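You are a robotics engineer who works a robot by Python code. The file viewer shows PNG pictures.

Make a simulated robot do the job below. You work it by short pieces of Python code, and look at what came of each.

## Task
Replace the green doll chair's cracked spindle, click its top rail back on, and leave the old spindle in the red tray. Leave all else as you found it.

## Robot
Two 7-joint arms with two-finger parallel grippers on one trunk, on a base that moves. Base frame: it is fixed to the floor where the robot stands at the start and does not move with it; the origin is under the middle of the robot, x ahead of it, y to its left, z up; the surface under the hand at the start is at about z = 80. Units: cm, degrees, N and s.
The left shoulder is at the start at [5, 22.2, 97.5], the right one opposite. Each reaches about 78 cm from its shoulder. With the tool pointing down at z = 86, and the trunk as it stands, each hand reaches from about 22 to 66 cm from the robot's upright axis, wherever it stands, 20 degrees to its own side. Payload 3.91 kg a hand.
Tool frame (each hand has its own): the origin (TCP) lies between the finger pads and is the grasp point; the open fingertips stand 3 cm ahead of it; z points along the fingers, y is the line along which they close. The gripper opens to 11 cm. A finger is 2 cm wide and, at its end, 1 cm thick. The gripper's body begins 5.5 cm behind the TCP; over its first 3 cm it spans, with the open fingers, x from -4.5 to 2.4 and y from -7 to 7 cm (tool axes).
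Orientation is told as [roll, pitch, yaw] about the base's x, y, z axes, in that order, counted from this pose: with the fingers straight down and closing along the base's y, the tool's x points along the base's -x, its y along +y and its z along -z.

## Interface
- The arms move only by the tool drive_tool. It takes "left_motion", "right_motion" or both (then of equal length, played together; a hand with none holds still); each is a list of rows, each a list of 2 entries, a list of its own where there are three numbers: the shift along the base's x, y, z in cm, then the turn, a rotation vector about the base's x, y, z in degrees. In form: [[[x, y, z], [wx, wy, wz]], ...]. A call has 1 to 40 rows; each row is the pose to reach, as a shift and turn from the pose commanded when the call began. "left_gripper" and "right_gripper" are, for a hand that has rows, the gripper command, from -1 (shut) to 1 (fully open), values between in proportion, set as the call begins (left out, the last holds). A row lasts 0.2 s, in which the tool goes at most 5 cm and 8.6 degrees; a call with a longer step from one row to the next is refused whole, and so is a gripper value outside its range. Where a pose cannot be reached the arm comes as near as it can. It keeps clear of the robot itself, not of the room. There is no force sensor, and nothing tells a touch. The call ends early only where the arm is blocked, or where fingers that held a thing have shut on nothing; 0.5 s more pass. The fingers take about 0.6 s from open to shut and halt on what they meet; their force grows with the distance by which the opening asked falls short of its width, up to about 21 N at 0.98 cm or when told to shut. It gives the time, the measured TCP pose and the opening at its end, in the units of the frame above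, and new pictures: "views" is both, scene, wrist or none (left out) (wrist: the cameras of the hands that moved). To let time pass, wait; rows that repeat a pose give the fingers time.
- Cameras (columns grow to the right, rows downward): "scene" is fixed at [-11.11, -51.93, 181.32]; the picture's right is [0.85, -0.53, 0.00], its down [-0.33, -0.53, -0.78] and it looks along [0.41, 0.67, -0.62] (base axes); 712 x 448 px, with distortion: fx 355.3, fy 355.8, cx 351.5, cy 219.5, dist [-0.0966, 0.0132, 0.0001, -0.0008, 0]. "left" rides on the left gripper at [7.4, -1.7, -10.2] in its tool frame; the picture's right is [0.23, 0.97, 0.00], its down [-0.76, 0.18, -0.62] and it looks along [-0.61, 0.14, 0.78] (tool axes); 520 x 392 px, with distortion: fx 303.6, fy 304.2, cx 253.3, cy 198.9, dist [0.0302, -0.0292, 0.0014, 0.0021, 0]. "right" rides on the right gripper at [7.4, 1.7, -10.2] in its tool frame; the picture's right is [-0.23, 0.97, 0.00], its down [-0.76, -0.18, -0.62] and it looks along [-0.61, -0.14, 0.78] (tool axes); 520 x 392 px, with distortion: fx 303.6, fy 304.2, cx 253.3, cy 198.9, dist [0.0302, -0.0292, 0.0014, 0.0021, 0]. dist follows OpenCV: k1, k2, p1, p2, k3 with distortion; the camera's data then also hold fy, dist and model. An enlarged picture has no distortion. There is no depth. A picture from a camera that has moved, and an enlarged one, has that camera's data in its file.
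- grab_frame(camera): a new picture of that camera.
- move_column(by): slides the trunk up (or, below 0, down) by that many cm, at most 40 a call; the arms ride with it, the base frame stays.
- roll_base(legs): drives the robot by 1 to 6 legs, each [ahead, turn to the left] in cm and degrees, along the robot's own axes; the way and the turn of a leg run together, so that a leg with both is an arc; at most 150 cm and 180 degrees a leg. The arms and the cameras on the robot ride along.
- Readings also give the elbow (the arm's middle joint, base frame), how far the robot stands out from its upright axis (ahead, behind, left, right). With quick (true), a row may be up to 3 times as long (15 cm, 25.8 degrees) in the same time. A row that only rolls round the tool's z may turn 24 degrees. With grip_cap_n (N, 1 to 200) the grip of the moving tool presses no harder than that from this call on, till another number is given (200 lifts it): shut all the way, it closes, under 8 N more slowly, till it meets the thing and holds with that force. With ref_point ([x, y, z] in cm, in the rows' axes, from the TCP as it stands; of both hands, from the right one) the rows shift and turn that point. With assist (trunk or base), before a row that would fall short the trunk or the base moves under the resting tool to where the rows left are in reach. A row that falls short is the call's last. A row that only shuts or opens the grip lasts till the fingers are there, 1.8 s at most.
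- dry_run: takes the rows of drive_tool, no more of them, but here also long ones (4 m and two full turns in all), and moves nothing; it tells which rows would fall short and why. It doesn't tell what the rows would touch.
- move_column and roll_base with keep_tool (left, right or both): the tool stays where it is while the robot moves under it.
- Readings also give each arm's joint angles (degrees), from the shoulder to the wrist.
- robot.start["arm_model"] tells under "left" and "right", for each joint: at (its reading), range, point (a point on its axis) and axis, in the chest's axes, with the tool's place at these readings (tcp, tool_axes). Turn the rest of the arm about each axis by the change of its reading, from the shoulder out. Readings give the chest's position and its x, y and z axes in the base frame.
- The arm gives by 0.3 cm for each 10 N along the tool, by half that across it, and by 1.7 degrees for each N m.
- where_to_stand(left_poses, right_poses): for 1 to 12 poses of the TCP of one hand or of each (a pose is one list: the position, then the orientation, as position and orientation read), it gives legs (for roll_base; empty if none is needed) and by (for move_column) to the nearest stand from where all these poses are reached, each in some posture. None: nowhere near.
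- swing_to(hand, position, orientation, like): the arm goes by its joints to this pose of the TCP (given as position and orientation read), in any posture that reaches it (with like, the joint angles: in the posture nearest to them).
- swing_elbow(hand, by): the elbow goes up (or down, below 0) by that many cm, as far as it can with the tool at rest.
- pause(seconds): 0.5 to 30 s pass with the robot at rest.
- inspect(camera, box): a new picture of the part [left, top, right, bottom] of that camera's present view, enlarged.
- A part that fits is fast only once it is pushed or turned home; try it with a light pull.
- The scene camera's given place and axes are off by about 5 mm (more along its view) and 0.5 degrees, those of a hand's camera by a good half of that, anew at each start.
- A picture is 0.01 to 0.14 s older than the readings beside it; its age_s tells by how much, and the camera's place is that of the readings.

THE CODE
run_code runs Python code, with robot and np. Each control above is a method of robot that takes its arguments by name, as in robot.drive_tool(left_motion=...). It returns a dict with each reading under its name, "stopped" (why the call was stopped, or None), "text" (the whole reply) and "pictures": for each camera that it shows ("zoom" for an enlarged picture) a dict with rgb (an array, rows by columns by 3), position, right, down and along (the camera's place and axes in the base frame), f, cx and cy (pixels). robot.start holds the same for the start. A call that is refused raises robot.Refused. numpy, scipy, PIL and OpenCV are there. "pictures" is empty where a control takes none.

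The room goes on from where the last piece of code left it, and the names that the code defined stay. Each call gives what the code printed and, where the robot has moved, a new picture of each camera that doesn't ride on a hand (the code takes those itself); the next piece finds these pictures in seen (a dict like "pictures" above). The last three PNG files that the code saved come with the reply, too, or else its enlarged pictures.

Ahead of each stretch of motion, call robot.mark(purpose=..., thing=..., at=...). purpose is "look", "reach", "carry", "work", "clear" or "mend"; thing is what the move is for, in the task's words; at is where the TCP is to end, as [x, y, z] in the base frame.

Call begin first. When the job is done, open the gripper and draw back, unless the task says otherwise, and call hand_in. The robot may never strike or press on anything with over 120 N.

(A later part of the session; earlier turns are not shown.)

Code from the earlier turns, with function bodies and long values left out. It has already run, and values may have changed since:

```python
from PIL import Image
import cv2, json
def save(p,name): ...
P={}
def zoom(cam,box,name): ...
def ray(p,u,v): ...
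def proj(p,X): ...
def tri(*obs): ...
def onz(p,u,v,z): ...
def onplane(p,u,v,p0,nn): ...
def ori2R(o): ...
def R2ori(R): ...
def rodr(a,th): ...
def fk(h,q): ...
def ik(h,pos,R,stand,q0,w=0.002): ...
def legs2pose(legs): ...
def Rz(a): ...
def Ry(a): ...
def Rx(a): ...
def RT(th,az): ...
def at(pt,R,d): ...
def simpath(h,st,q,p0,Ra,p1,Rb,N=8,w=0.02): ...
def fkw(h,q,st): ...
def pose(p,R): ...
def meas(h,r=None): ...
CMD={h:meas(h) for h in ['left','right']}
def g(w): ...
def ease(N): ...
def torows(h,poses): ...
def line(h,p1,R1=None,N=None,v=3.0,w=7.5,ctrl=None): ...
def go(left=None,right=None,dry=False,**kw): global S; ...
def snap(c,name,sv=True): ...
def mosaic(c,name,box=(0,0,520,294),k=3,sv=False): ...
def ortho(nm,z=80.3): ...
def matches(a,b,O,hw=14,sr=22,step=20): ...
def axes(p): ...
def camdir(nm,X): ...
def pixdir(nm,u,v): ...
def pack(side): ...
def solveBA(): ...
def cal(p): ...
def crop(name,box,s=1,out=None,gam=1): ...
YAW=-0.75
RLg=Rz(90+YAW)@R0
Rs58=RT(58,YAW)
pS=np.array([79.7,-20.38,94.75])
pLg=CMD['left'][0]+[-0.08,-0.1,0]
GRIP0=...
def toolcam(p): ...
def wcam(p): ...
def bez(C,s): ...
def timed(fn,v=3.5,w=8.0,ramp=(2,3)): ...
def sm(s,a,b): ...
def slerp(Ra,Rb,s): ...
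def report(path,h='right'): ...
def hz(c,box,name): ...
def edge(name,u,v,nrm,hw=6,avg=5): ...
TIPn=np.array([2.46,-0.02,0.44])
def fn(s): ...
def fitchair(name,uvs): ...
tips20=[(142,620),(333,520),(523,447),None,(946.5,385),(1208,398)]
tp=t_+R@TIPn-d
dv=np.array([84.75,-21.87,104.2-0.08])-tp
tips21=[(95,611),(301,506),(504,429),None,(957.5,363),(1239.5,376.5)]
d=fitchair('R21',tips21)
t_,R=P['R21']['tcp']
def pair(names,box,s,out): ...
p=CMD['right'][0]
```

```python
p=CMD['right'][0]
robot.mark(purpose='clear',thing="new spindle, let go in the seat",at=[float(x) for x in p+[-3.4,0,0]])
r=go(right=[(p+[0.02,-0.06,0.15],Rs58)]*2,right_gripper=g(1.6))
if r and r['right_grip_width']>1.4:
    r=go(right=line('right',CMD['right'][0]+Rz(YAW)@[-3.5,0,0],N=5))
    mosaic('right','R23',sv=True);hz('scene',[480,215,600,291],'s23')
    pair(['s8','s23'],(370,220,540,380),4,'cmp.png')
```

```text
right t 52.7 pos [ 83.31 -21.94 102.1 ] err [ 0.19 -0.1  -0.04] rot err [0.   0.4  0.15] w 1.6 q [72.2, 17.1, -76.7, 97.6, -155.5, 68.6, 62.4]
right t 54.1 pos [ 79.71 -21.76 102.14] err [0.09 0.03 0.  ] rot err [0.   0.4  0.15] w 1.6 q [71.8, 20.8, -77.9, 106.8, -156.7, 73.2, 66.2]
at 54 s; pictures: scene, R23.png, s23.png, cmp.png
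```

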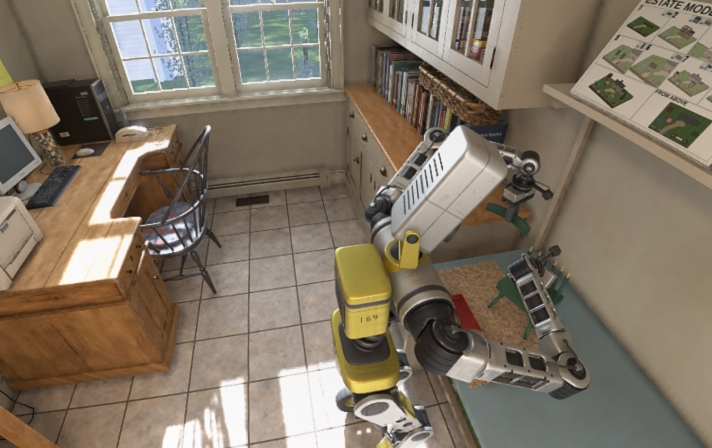

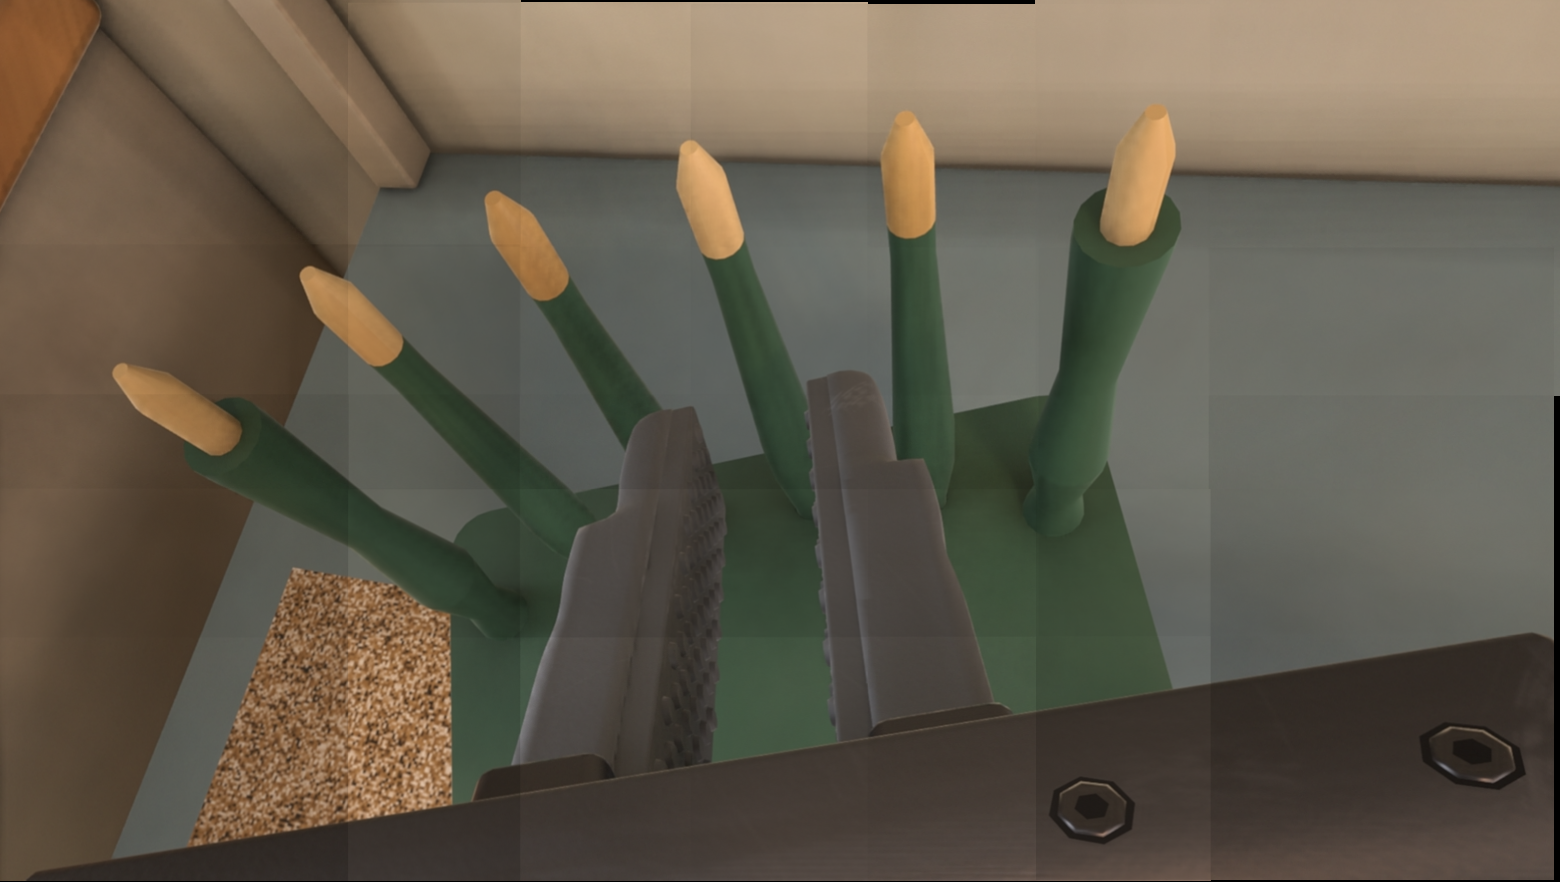

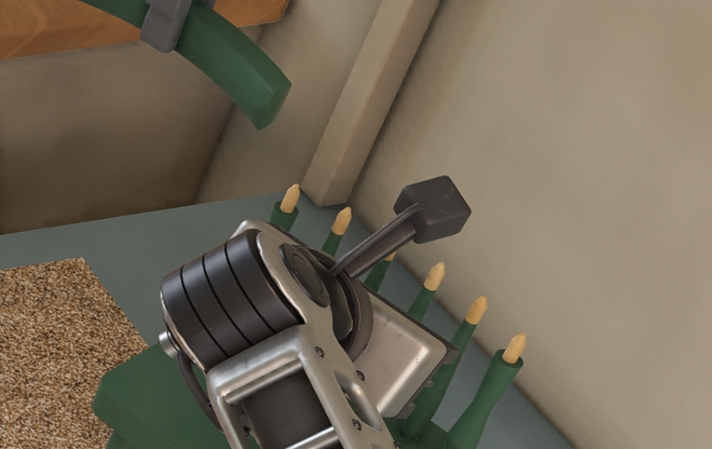

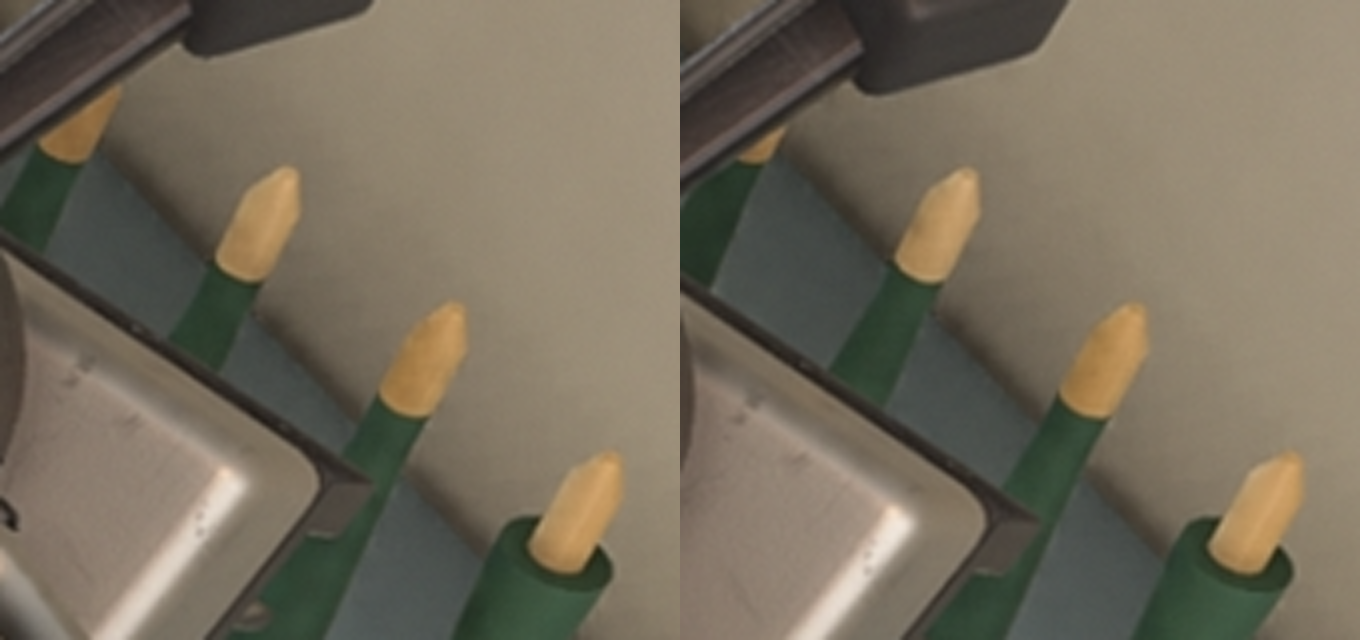

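```python
pS3=pS+[0,-0.08,0.05]
Rr=line('right',pS3+[0,0,0.8],Rs58,N=7,ctrl=[pS3+[0,0,3]])+[(pS3+[0,0,dz],Rs58) for dz in (0.55,0.35,0.15,0)]
Ll=line('left',pLg+[0,0,2.3],RLg,N=11,ctrl=[pLg+[0,0,5.2]])
robot.mark(purpose='carry',thing="top rail, back onto the green doll chair",at=[float(x) for x in pLg])
r=go(left=Ll,right=Rr,right_gripper=g(4.0))
if r:
    mosaic('right','R24');mosaic('left','L24',sv=True);hz('scene',[480,215,600,291],'s24')
    pair(['s6','s24'],(240,110,600,400),2.4,'cmp.png')
```

```text
left t 56.6 pos [ 84.69 -20.41 107.54] err [-0.21  0.15 -0.06] rot err [-0.2  -0.1   0.25] w 1.76 q [112.2, 2.3, -118.5, 46.0, -55.2, 87.2, -32.6]
right t 56.6 pos [ 79.84 -20.43  94.99] err [0.14 0.03 0.19] rot err [0.   0.1  0.05] w 4.0 q [74.2, 19.1, -94.1, 102.2, -163.9, 65.4, 80.9]
at 57 s; pictures: scene, L24.png, s24.png, cmp.png
```

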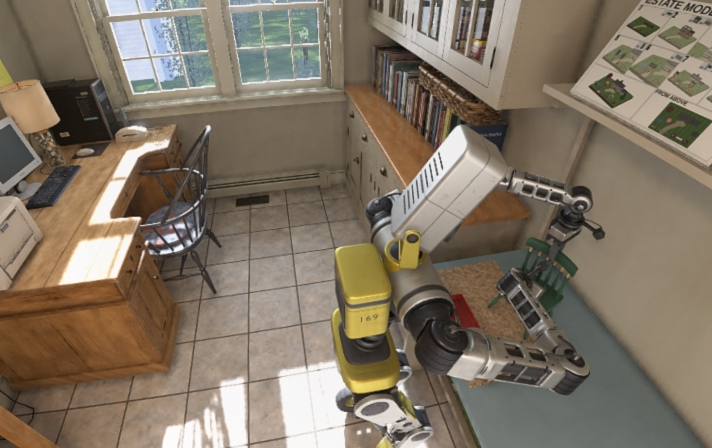

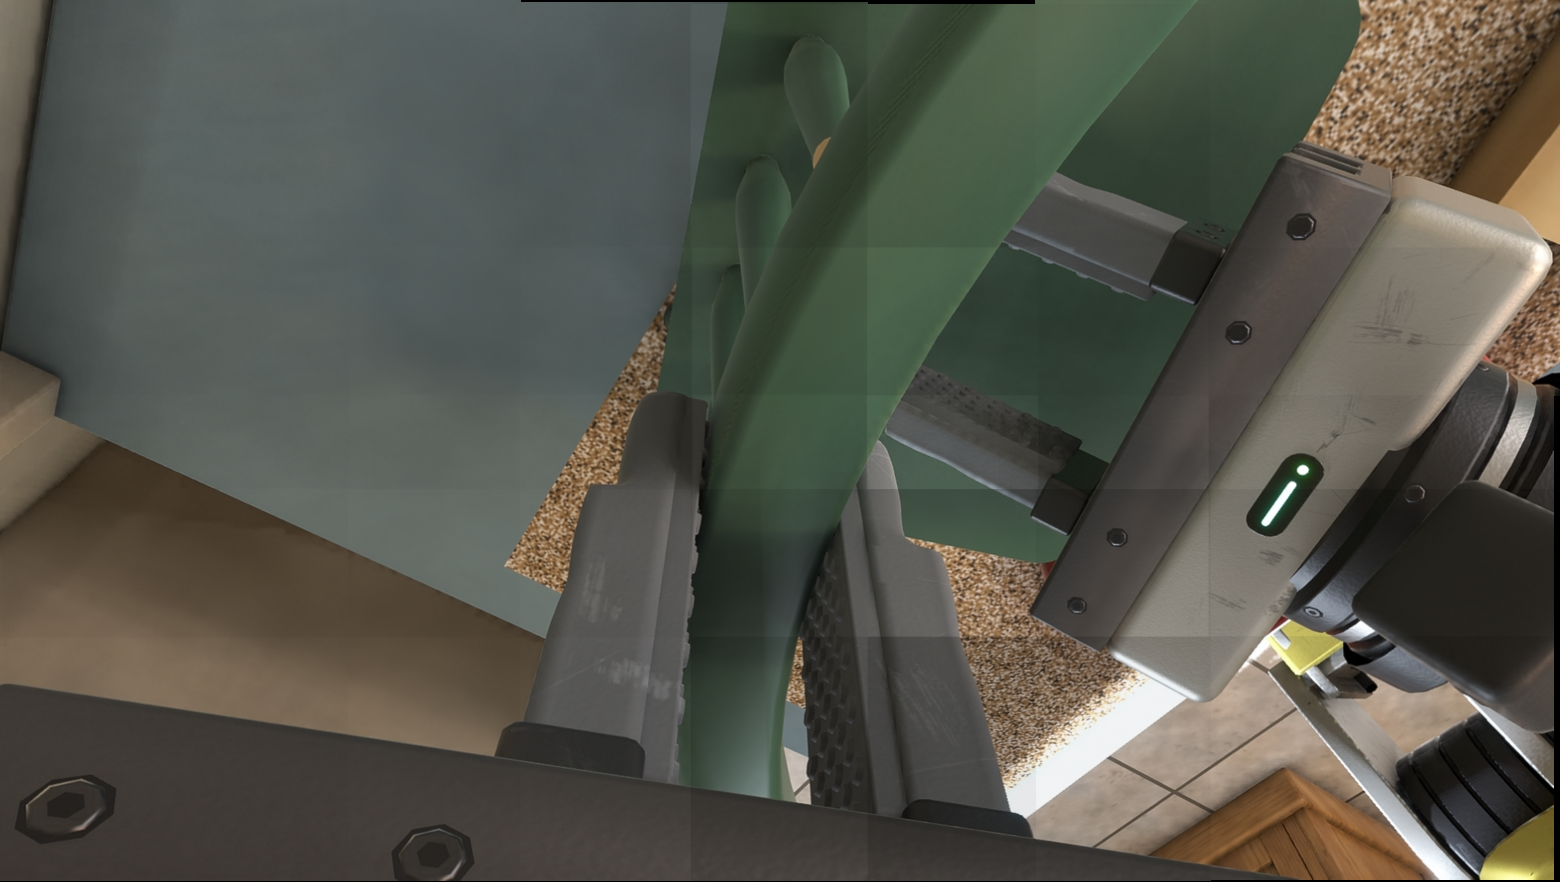

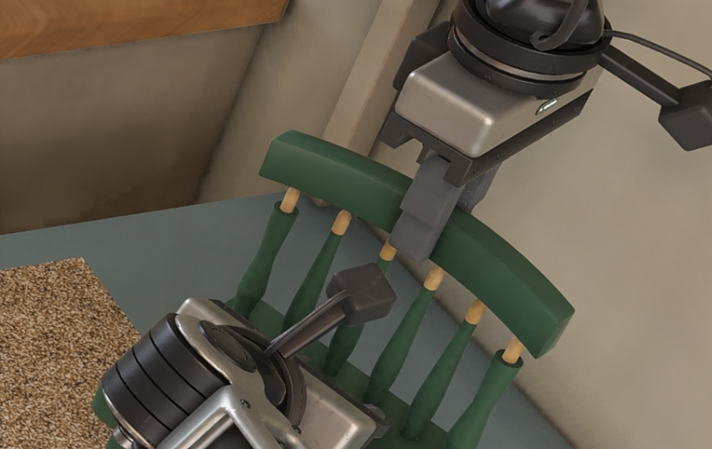

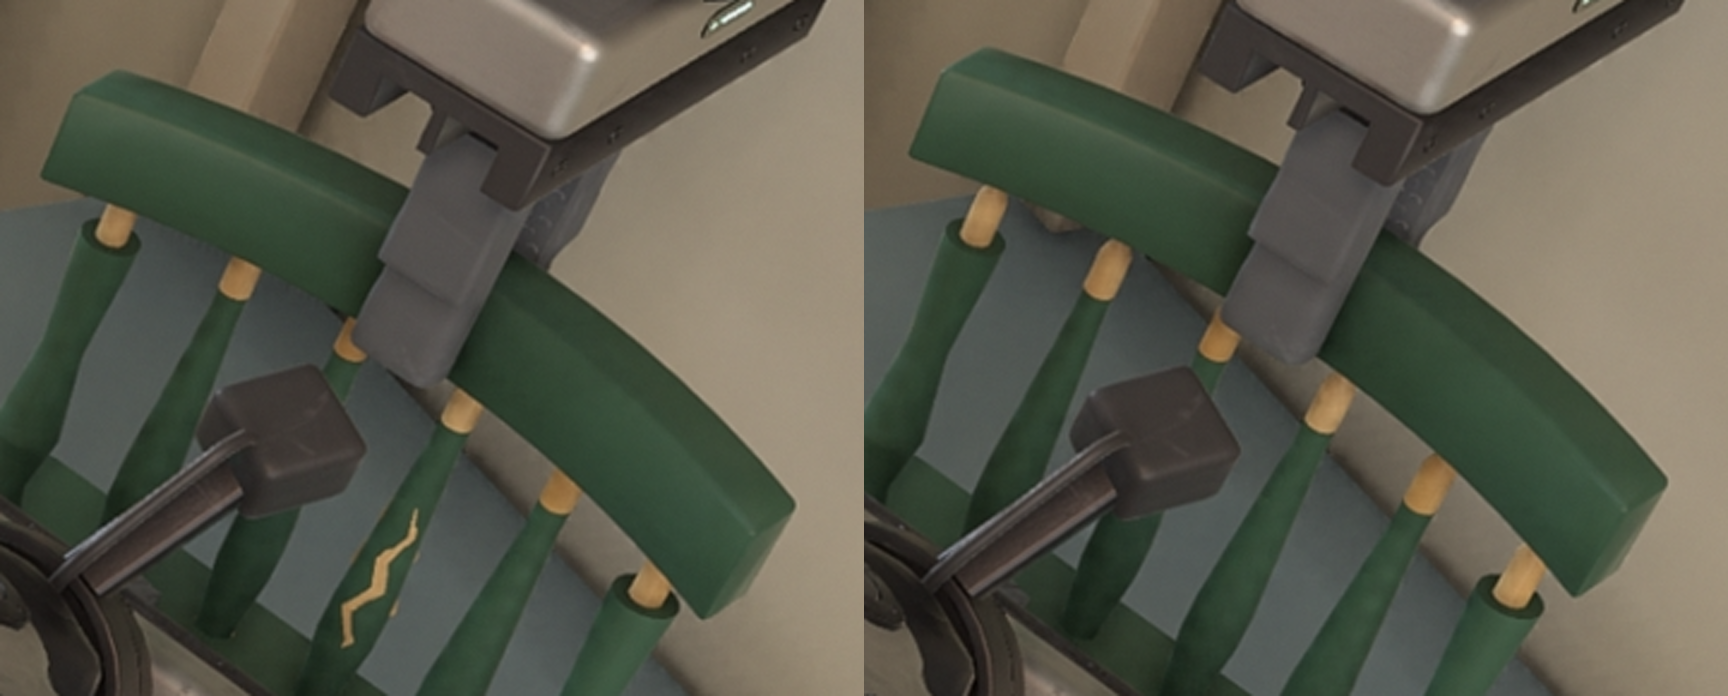

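```python
def track(a,b,u,v,hw=9,sr=40):
    A=P[a]['rgb'].astype(np.float32);B=P[b]['rgb'].astype(np.float32)
    def feat(I): return cv2.GaussianBlur((I[...,1]-I[...,0])/(I.sum(2)+30),(0,0),0.8)
    A=feat(A);B=feat(B)
    c=cv2.matchTemplate(B[v-hw-sr:v+hw+sr+1,u-hw-sr:u+hw+sr+1],A[v-hw:v+hw+1,u-hw:u+hw+1],cv2.TM_CCOEFF_NORMED)
    _,mx,_,(x,y)=cv2.minMaxLoc(c)
    du=(c[y,x-1]-c[y,x+1])/(2*(c[y,x-1]-2*mx+c[y,x+1]));dv=(c[y-1,x]-c[y+1,x])/(2*(c[y-1,x]-2*mx+c[y+1,x]))
    return np.array([x+du-sr,y+dv-sr])
Sc=cal({**P['s24'],'grp':'s'})
def railshift(a,b):
    for (u,v),X in [((276,161),np.array([83.6,-11.9,105.3])),((553,337),np.array([83.4,-29,105.3]))]:
        dd=track(a,b,u,v);J=np.array([proj(Sc,X+e_)-proj(Sc,X) for e_ in np.eye(3)]).T
        print(a,b,dd,'dy,dz if dx=0:',np.linalg.solve(J[:,1:],dd))
railshift('s5','s6');railshift('s5','s24')
print('posts',track('s6','s24',505,365),track('s6','s24',283,214))
for nm,pts in [('L5',[(737,10),(693,250)]),('L6',[(730,10),(687,250)]),('L24',[(726,10),(683,250)])]:
    q=toolcam(nm);dz={'L5':0,'L6':1.6,'L24':2.3}[nm];R=GRIP0[1];t_=GRIP0[0]+[0,0,dz]
    q.update(position=t_+R@q['position'],right=R@q['right'],down=R@q['down'],along=R@q['along'])
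    le={'L5':(1000,594),'L6':(1000,569),'L24':(1000,556)}[nm]
    print(nm,[onz(q,*edge(nm,u,v,(1,0.18)),92.5) for u,v in pts],onz(q,*edge(nm,*le,(-0.18,1),avg=15),92.5))
```

```text
s5 s6 [ 10.26 -17.7 ] dy,dz if dx=0: [-0.14  1.5 ]
s5 s6 [ 14.15 -17.43] dy,dz if dx=0: [-0.15  1.48]
s5 s24 [ 11.74 -27.2 ] dy,dz if dx=0: [-0.    2.15]
s5 s24 [ 17.46 -27.18] dy,dz if dx=0: [-0.05  2.14]
posts [0.17 0.15] [ 0.22 -0.17]
L5 [array([ 86.5 , -25.44,  92.5 ]), array([ 86.56, -20.31,  92.5 ])] [ 74.97 -11.84  92.5 ]
L6 [array([ 86.65, -25.24,  92.5 ]), array([ 86.7 , -19.75,  92.5 ])] [ 74.58 -11.74  92.5 ]
L24 [array([ 86.71, -25.15,  92.5 ]), array([ 86.78, -19.5 ,  92.5 ])] [ 74.45 -11.82  92.5 ]
at 57 s; pictures: none, as the robot has not moved
```

```python
def rel(nm,ztop,rail,seat,sp):
    W=wcam(nm)
    r_=np.array([onz(W,*edge(nm,u,v,(1,0.5),hw=8),ztop) for u,v in rail])
    s_=np.array([onz(W,*edge(nm,u,v,(1,0.18)),92.5) for u,v in seat])
    c=np.polyfit(r_[:,1],r_[:,0],2);ym=-c[1]/2/c[0]
    b=[onz(W,*edge(nm,u,v,(1,0),avg=3),95.5) for u,v in sp]
    print(nm,'rail front',np.polyval(c,ym),ym,'seat back',s_[:,0].mean(),'diff',s_[:,0].mean()-np.polyval(c,ym),'belly',[x[0]-np.polyval(c,ym) for x in b],R2ori(P[nm]['tcp'][1]))
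rel('L4',105.3,[(1040,212),(905,412),(815,620),(796,700)],[(743,10),(699,250)],[(805,95)])
rel('L5',105.3,[(1028,212),(895,412),(850,505),(787,700)],[(737,10),(693,250)],[(797,95)])
rel('L6',P['L6']['tcp'][0][2]-0.06,[(1028,212),(895,412),(850,505),(787,700)],[(730,10),(687,250)],[(787,85)])
rel('L24',P['L24']['tcp'][0][2]-0.06,[(1028,212),(895,412),(850,505),(787,700)],[(726,10),(683,250)],[(785,75)])
```

```text
L4 rail front 83.91305613804042 -20.1789458922477 seat back 86.38102500405651 diff 2.4679688660160934 belly [np.float64(1.0098621526005758)] [-0.1  0.2 89.5]
L5 rail front 84.0414885844691 -20.31159476145279 seat back 86.52634015460491 diff 2.4848515701358025 belly [np.float64(1.0167663597981544)] [-0.1  0.2 89.5]
L6 rail front 83.92291256598953 -20.453788492166154 seat back 86.55575747243836 diff 2.632844906448824 belly [np.float64(1.1587441824461564)] [-0.1  0.2 89.4]
L24 rail front 83.8012211326756 -20.35032818370318 seat back 86.49543098404433 diff 2.69420985136874 belly [np.float64(1.224080489899265)] [-0.1  0.2 89.5]
at 57 s; pictures: none, as the robot has not moved
```

```python
pR=pLg+[0.19,0.05,0]
r=go(left=[(pR+[0,0,dz],RLg) for dz in (2.2,2.05,1.85,1.65,1.45,1.2,0.95,0.7)])
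mosaic('left','L25');hz('scene',[480,215,600,291],'s25')
railshift('s5','s25');print('posts',track('s24','s25',497,385),track('s24','s25',250,300))
rel('L25',P['L25']['tcp'][0][2]-0.06,[(1028,212),(895,412),(850,505),(787,700)],[(736,10),(692,250)],[(796,90)])
```

```text
left t 58.6 pos [ 84.88 -20.35 105.93] err [-0.21  0.16 -0.07] rot err [-0.2  -0.1   0.25] w 1.76 q [110.9, 2.8, -118.9, 47.1, -55.9, 85.3, -32.2]
s5 s25 [ 4.11 -7.77] dy,dz if dx=0: [-0.04  0.65]
s5 s25 [ 5.59 -7.65] dy,dz if dx=0: [-0.04  0.63]
posts [-0.08 -0.16] [ 0.22 -0.01]
L25 rail front 83.99212395611987 -20.30096532994009 seat back 86.51124430494488 diff 2.5191203488250125 belly [np.float64(1.0505131370616425)] [-0.1  0.2 89.5]
at 59 s; pictures: scene, s25.png
```

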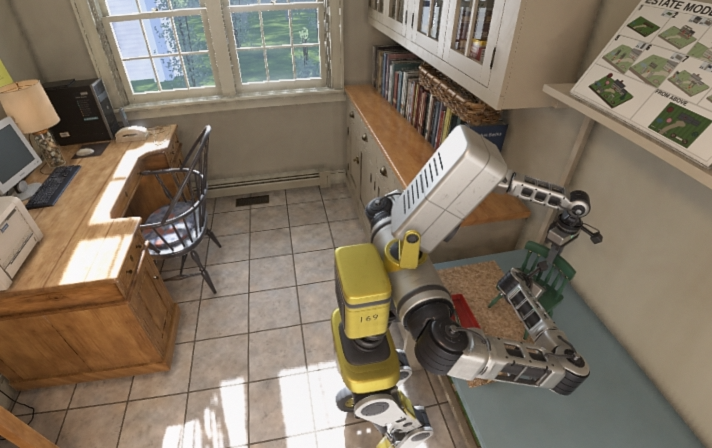

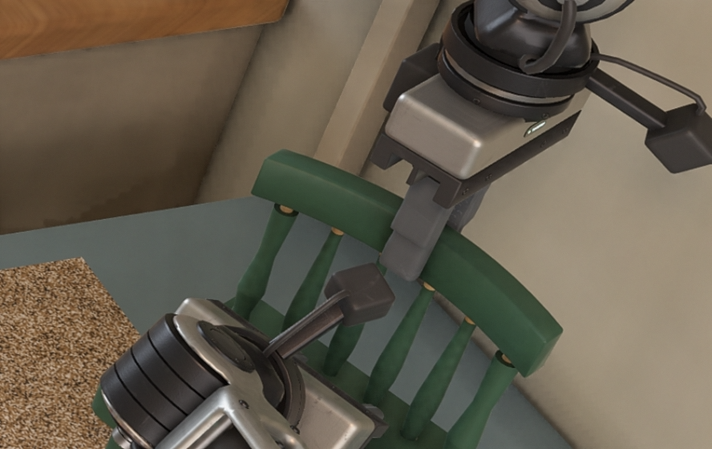

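```python
robot.mark(purpose='work',thing="top rail, click it home on the green doll chair",at=[float(x) for x in pR])
r=go(left=[(pR+[0,0,dz],RLg) for dz in (0.5,0.3,0.1,-0.1,-0.3,-0.45,-0.6)])
mosaic('left','L26',sv=True);hz('scene',[480,215,600,291],'s26')
railshift('s5','s26');print('posts',track('s24','s26',497,385),track('s24','s26',250,300),meas('right')[0])
pair(['s5','s26'],(230,140,580,420),2.4,'cmp.png')
```

```text
left t 60.1 pos [ 84.92 -20.39 105.32] err [-0.17  0.12  0.62] rot err [-0.3  -0.1   0.25] w 1.79 q [110.1, 2.9, -119.0, 47.1, -56.3, 84.6, -32.2]
s5 s26 [0.89 0.74] dy,dz if dx=0: [-0.06 -0.01]
s5 s26 [1.49 0.8 ] dy,dz if dx=0: [-0.08  0.01]
posts [-0.91  1.11] [-0.45 -0.25] [ 79.72 -20.44  94.91]
at 60 s; pictures: scene, L26.png, s26.png, cmp.png
```

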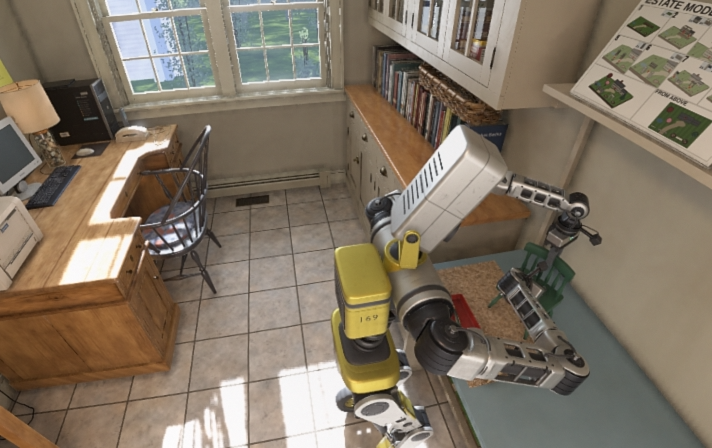

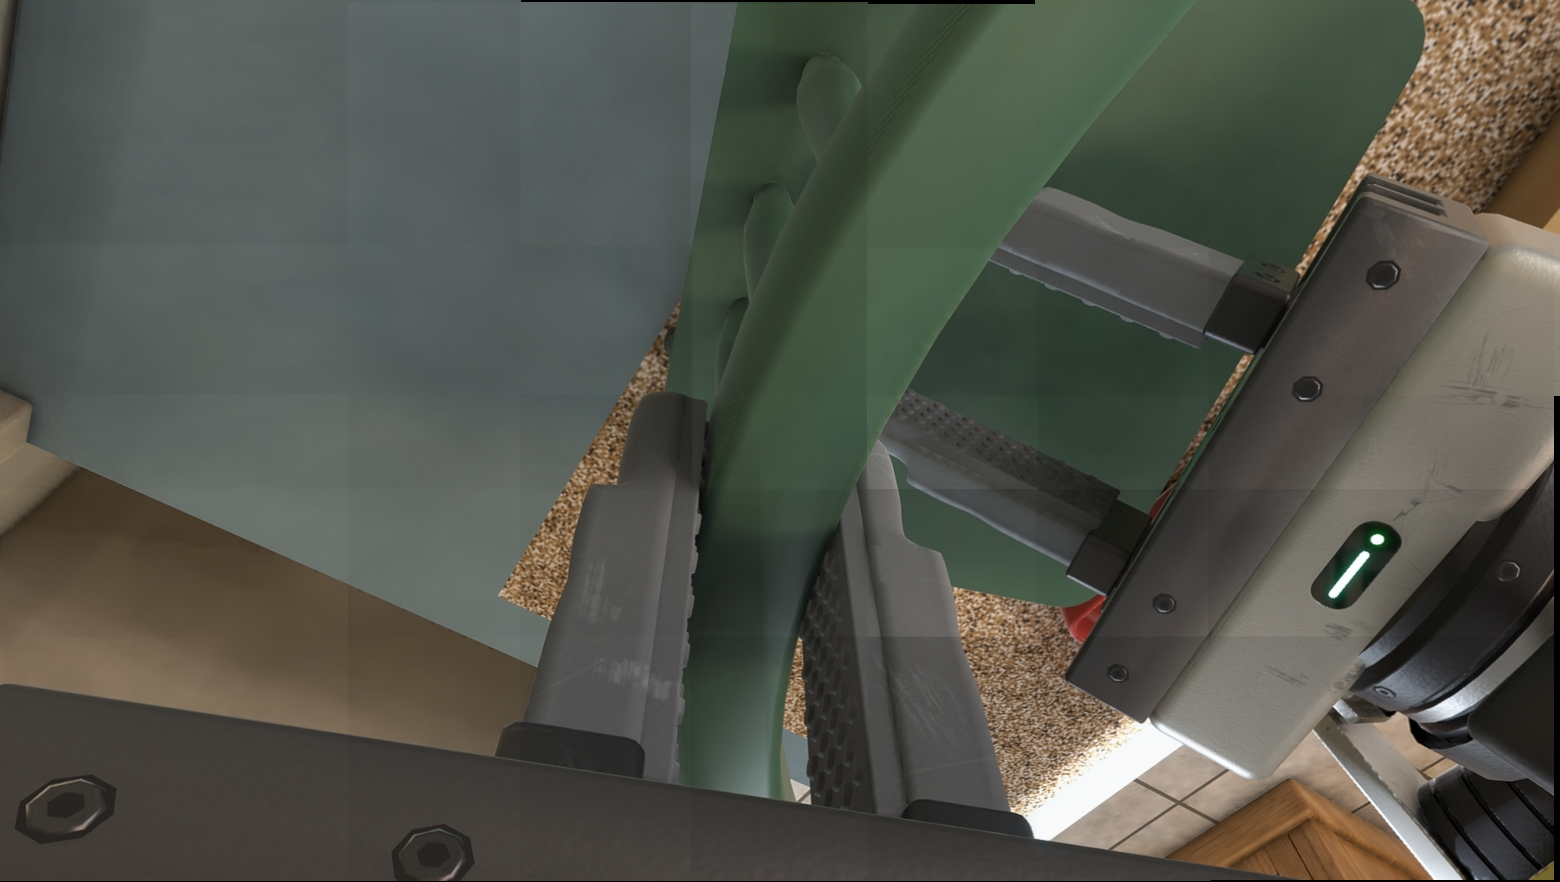

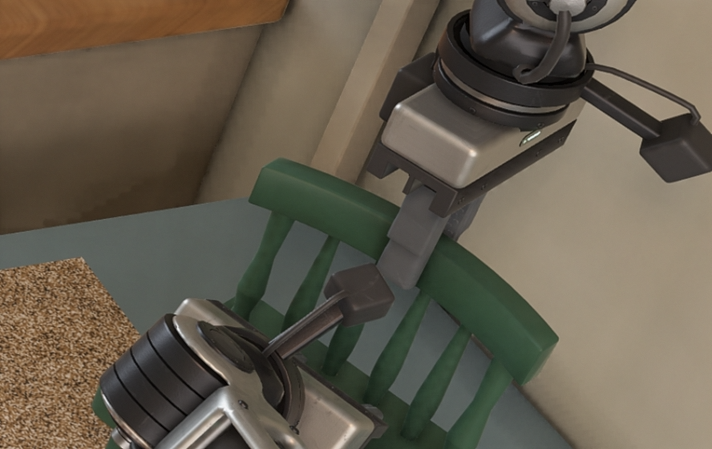

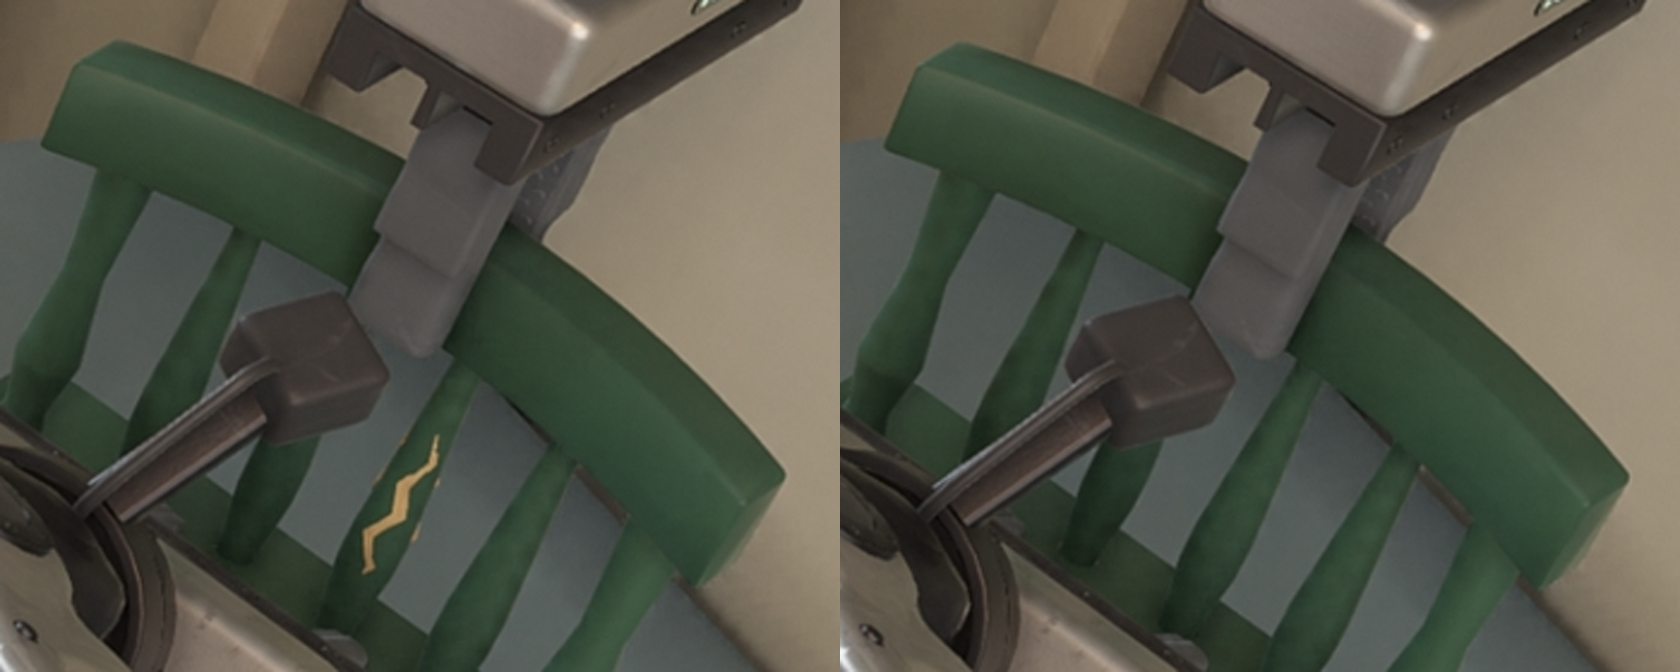

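```python
mosaic('right','R26')
robot.mark(purpose='work',thing="top rail, check the click with a light pull",at=[float(x) for x in pR+[0,0,0.19]])
r=go(left=[(pR+[0,0,dz],RLg) for dz in (-0.3,0.0,0.12,0.19)])
mosaic('left','L27');hz('scene',[480,215,600,291],'s27');mosaic('right','R27')
railshift('s5','s27');railshift('s26','s27');print('posts',track('s26','s27',490,400),track('s26','s27',250,300),meas('right')[0])
for nm in ['L5','L26','L27','L25']: print(nm,edge(nm,1000,592,(-0.18,1),hw=10,avg=15),edge(nm,1400,100,(1,0.55),hw=22,avg=10),edge(nm,1028,212,(1,0.5),hw=8),edge(nm,1150,60,(1,0.8),hw=10))
for nm in ['R24','R26','R27']: print(nm,edge(nm,900,235,(0.23,1),avg=15),edge(nm,1330,420,(1,-0.4),hw=12,avg=15),edge(nm,260,510,(-0.13,1),hw=10,avg=30))
```

```text
left t 61.0 pos [ 84.92 -20.4  105.32] err [-0.17  0.11 -0.17] rot err [-0.3  -0.1   0.25] w 1.79 q [110.2, 2.9, -118.9, 47.3, -56.3, 84.7, -32.1]
s5 s27 [0.84 0.65] dy,dz if dx=0: [-0.06 -0.01]
s5 s27 [1.44 1.1 ] dy,dz if dx=0: [-0.08 -0.01]
s26 s27 [-0.05 -0.11] dy,dz if dx=0: [0.01 0.  ]
s26 s27 [-0.03  0.28] dy,dz if dx=0: [-0.01 -0.02]
posts [ 0.84 -1.23] [ 0.76 -0.4 ] [ 79.79 -20.47  95.01]
L5 [999.56 594.46] [1397.72   98.75] [1024.69  210.35] [1147.35   57.88]
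L26 [999.43 595.15] [1400.53  100.29] [1024.69  210.35] [1147.27   57.81]
L27 [999.43 595.15] [1401.49  100.82] [1024.69  210.35] [1147.35   57.88]
L25 [1001.47  583.83] [1381.51   89.83] [1025.32  210.66] [1147.81   58.25]
R24 [899.17 231.39] [1322.11  423.16] [260.12 509.11]
R26 [898.72 229.45] [1323.96  422.41] [260.36 507.22]
R27 [898.88 230.13] [1326.75  421.3 ] [260.28 507.82]
at 61 s; pictures: scene, s27.png
```

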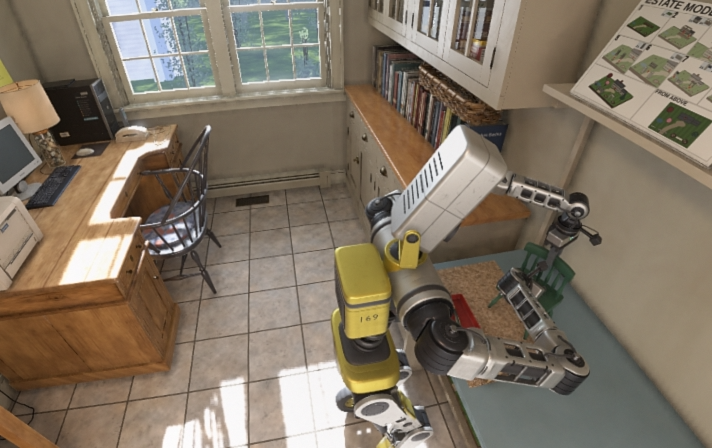

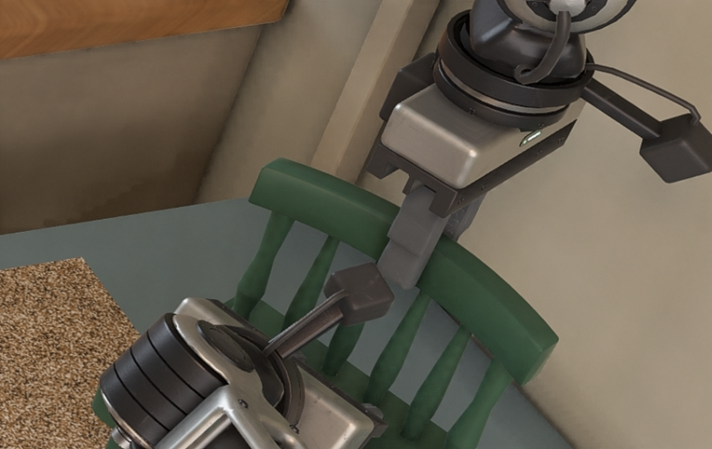

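```python
robot.mark(purpose='clear',thing="top rail and seat of the green doll chair",at=[81,-9,114.5])
r=go(left=[(pR,RLg)]*2,left_gripper=g(4.5))
if r and r['left_grip_width']>4:
    Ll=line('left',[81,-9,114.5],RLg,N=10,ctrl=[pR+[0,0,6],pR+[0,0,9]])
    p=CMD['right'][0]
    Rr=line('right',[70.5,-21.5,104.5],Rs58,N=10,ctrl=[p+[0,0,4],p+[-5,0,6]])
    r=go(left=Ll[:3],right=Rr[:3]) if False else None
    # one flowing retreat; the fingers open the rest of the way once they are off the chair
    print([ (a[0].round(1),b[0].round(1)) for a,b in zip(Ll,Rr)][:5])
    r=go(left=Ll[:4],right=Rr[:4])
    if r: r=go(left=Ll[4:],right=Rr[4:],left_gripper=1,right_gripper=1)
    mosaic('right','R28',sv=True);hz('scene',[490,230,610,306],'s28');mosaic('left','L28',sv=True)
```

```text
left t 61.6 pos [ 85.06 -20.44 105.38] err [-0.03  0.07  0.08] rot err [-0.4  -0.19 -0.25] w 4.47 q [110.0, 2.8, -118.8, 46.9, -56.4, 84.7, -32.7]
[(array([ 85.1, -20.5, 106.2]), array([ 79.7, -20.5,  95.4])), (array([ 85.1, -20.5, 107.3]), array([ 79.5, -20.5,  96.1])), (array([ 85. , -20.4, 108.8]), array([ 79.1, -20.5,  97.2])), (array([ 84.9, -20. , 110.5]), array([ 78.1, -20.5,  98.4])), (array([ 84.6, -19.1, 112.1]), array([ 76.7, -20.6,  99.8]))]
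left t 62.8 pos [ 84.99 -20.02 110.66] err [0.07 0.   0.17] rot err [-0.4  -0.19 -0.25] w 4.47 q [114.0, 2.1, -116.9, 42.7, -55.2, 91.2, -34.9]
right t 62.8 pos [ 78.12 -20.63  98.42] err [-0.   -0.13  0.01] rot err [-0.05  0.3  -0.03] w 4.0 q [78.4, 21.1, -92.6, 108.5, -158.9, 69.7, 80.2]
left t 64.4 pos [ 81.17  -9.03 114.76] err [ 0.17 -0.03  0.26] rot err [-0.3  -0.1   0.15] w 11.01 q [128.8, 25.6, -118.7, 77.5, -54.5, 88.9, -27.2]
right t 64.4 pos [ 70.59 -21.46 104.71] err [0.09 0.04 0.21] rot err [0.   0.2  0.05] w 10.95 q [83.1, 28.6, -87.0, 128.6, -151.9, 83.1, 81.4]
at 64 s; pictures: scene, R28.png, s28.png, L28.png
```

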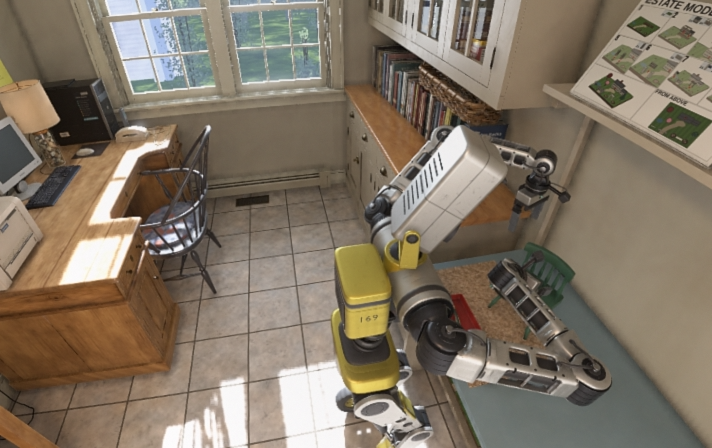

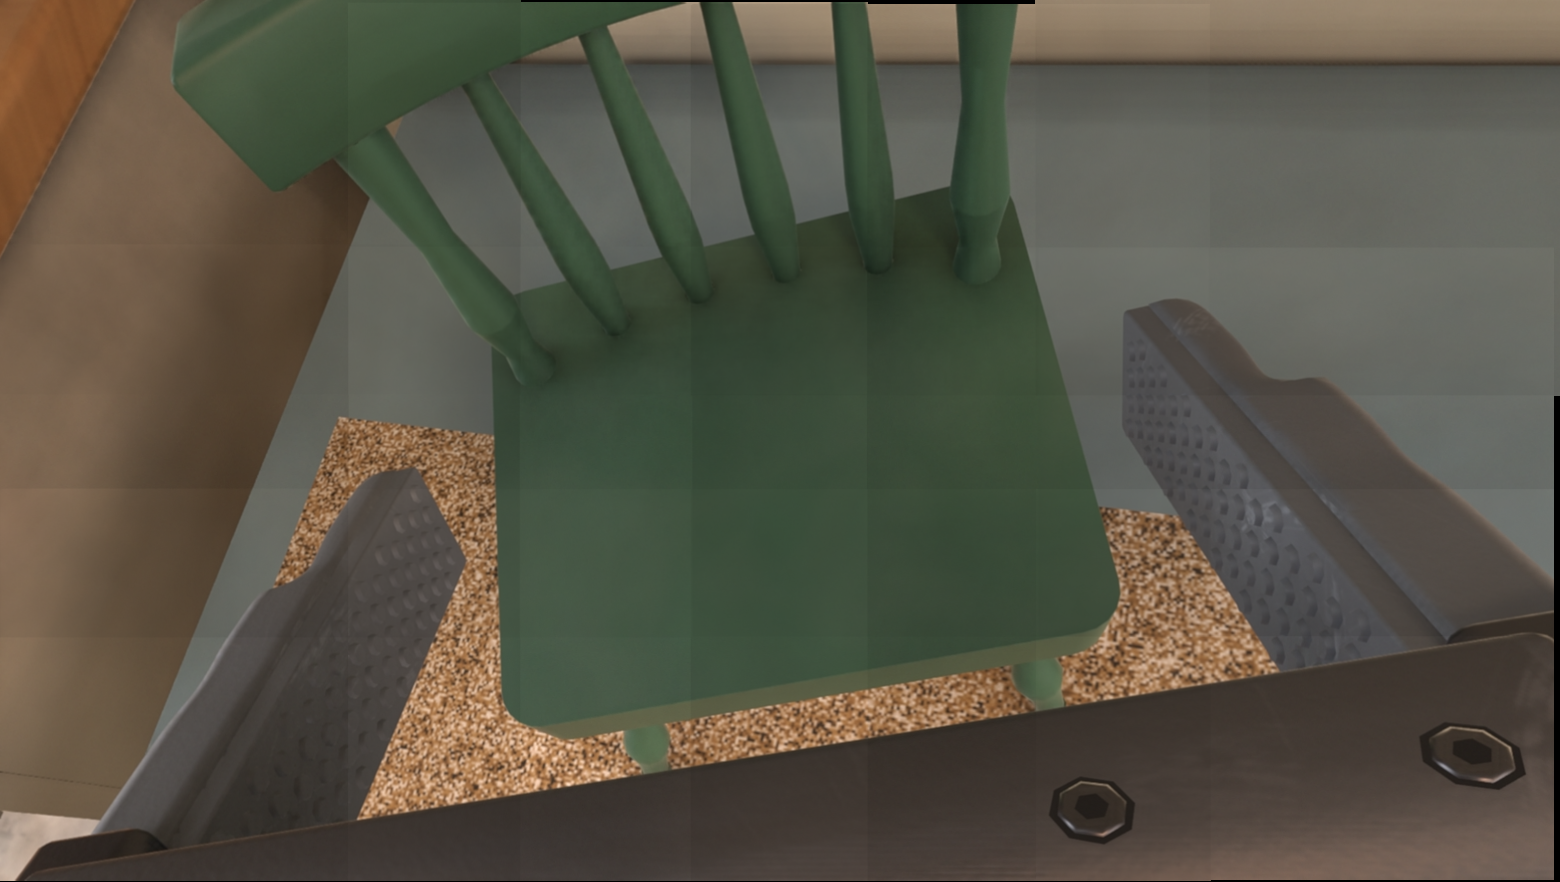

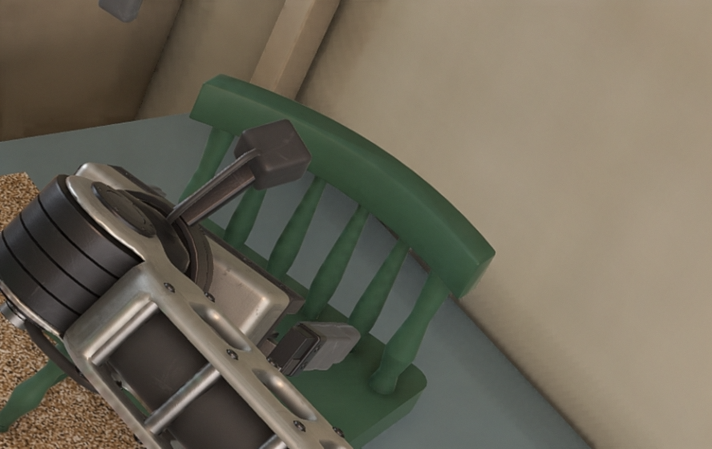

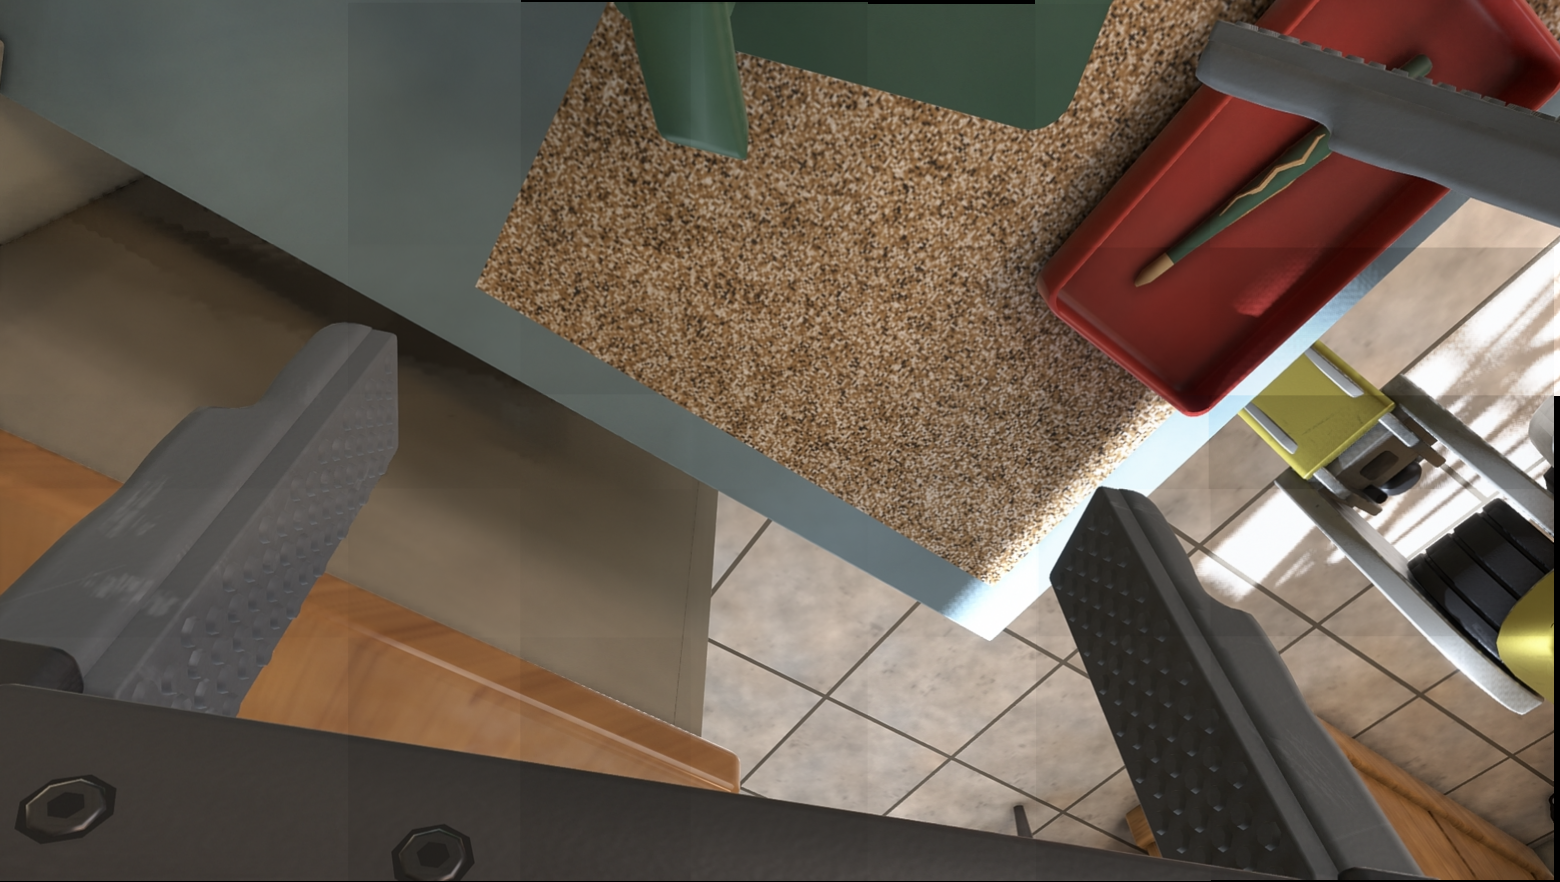

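```python
for nm,uv in [('rail left',(219,77)),('rail right',(489,253)),('seat corner',(421,378)),('right post',(410,345))]:
    print(nm,track('s_back','s28',*uv,hw=12,sr=10))
```

```text
rail left [2.02 0.55]
rail right [2.42 0.58]
seat corner [2.14 0.52]
right post [0.92 3.71]
at 64 s; pictures: none, as the robot has not moved
```

Request:
hand_in()

```text
Handed in.
```

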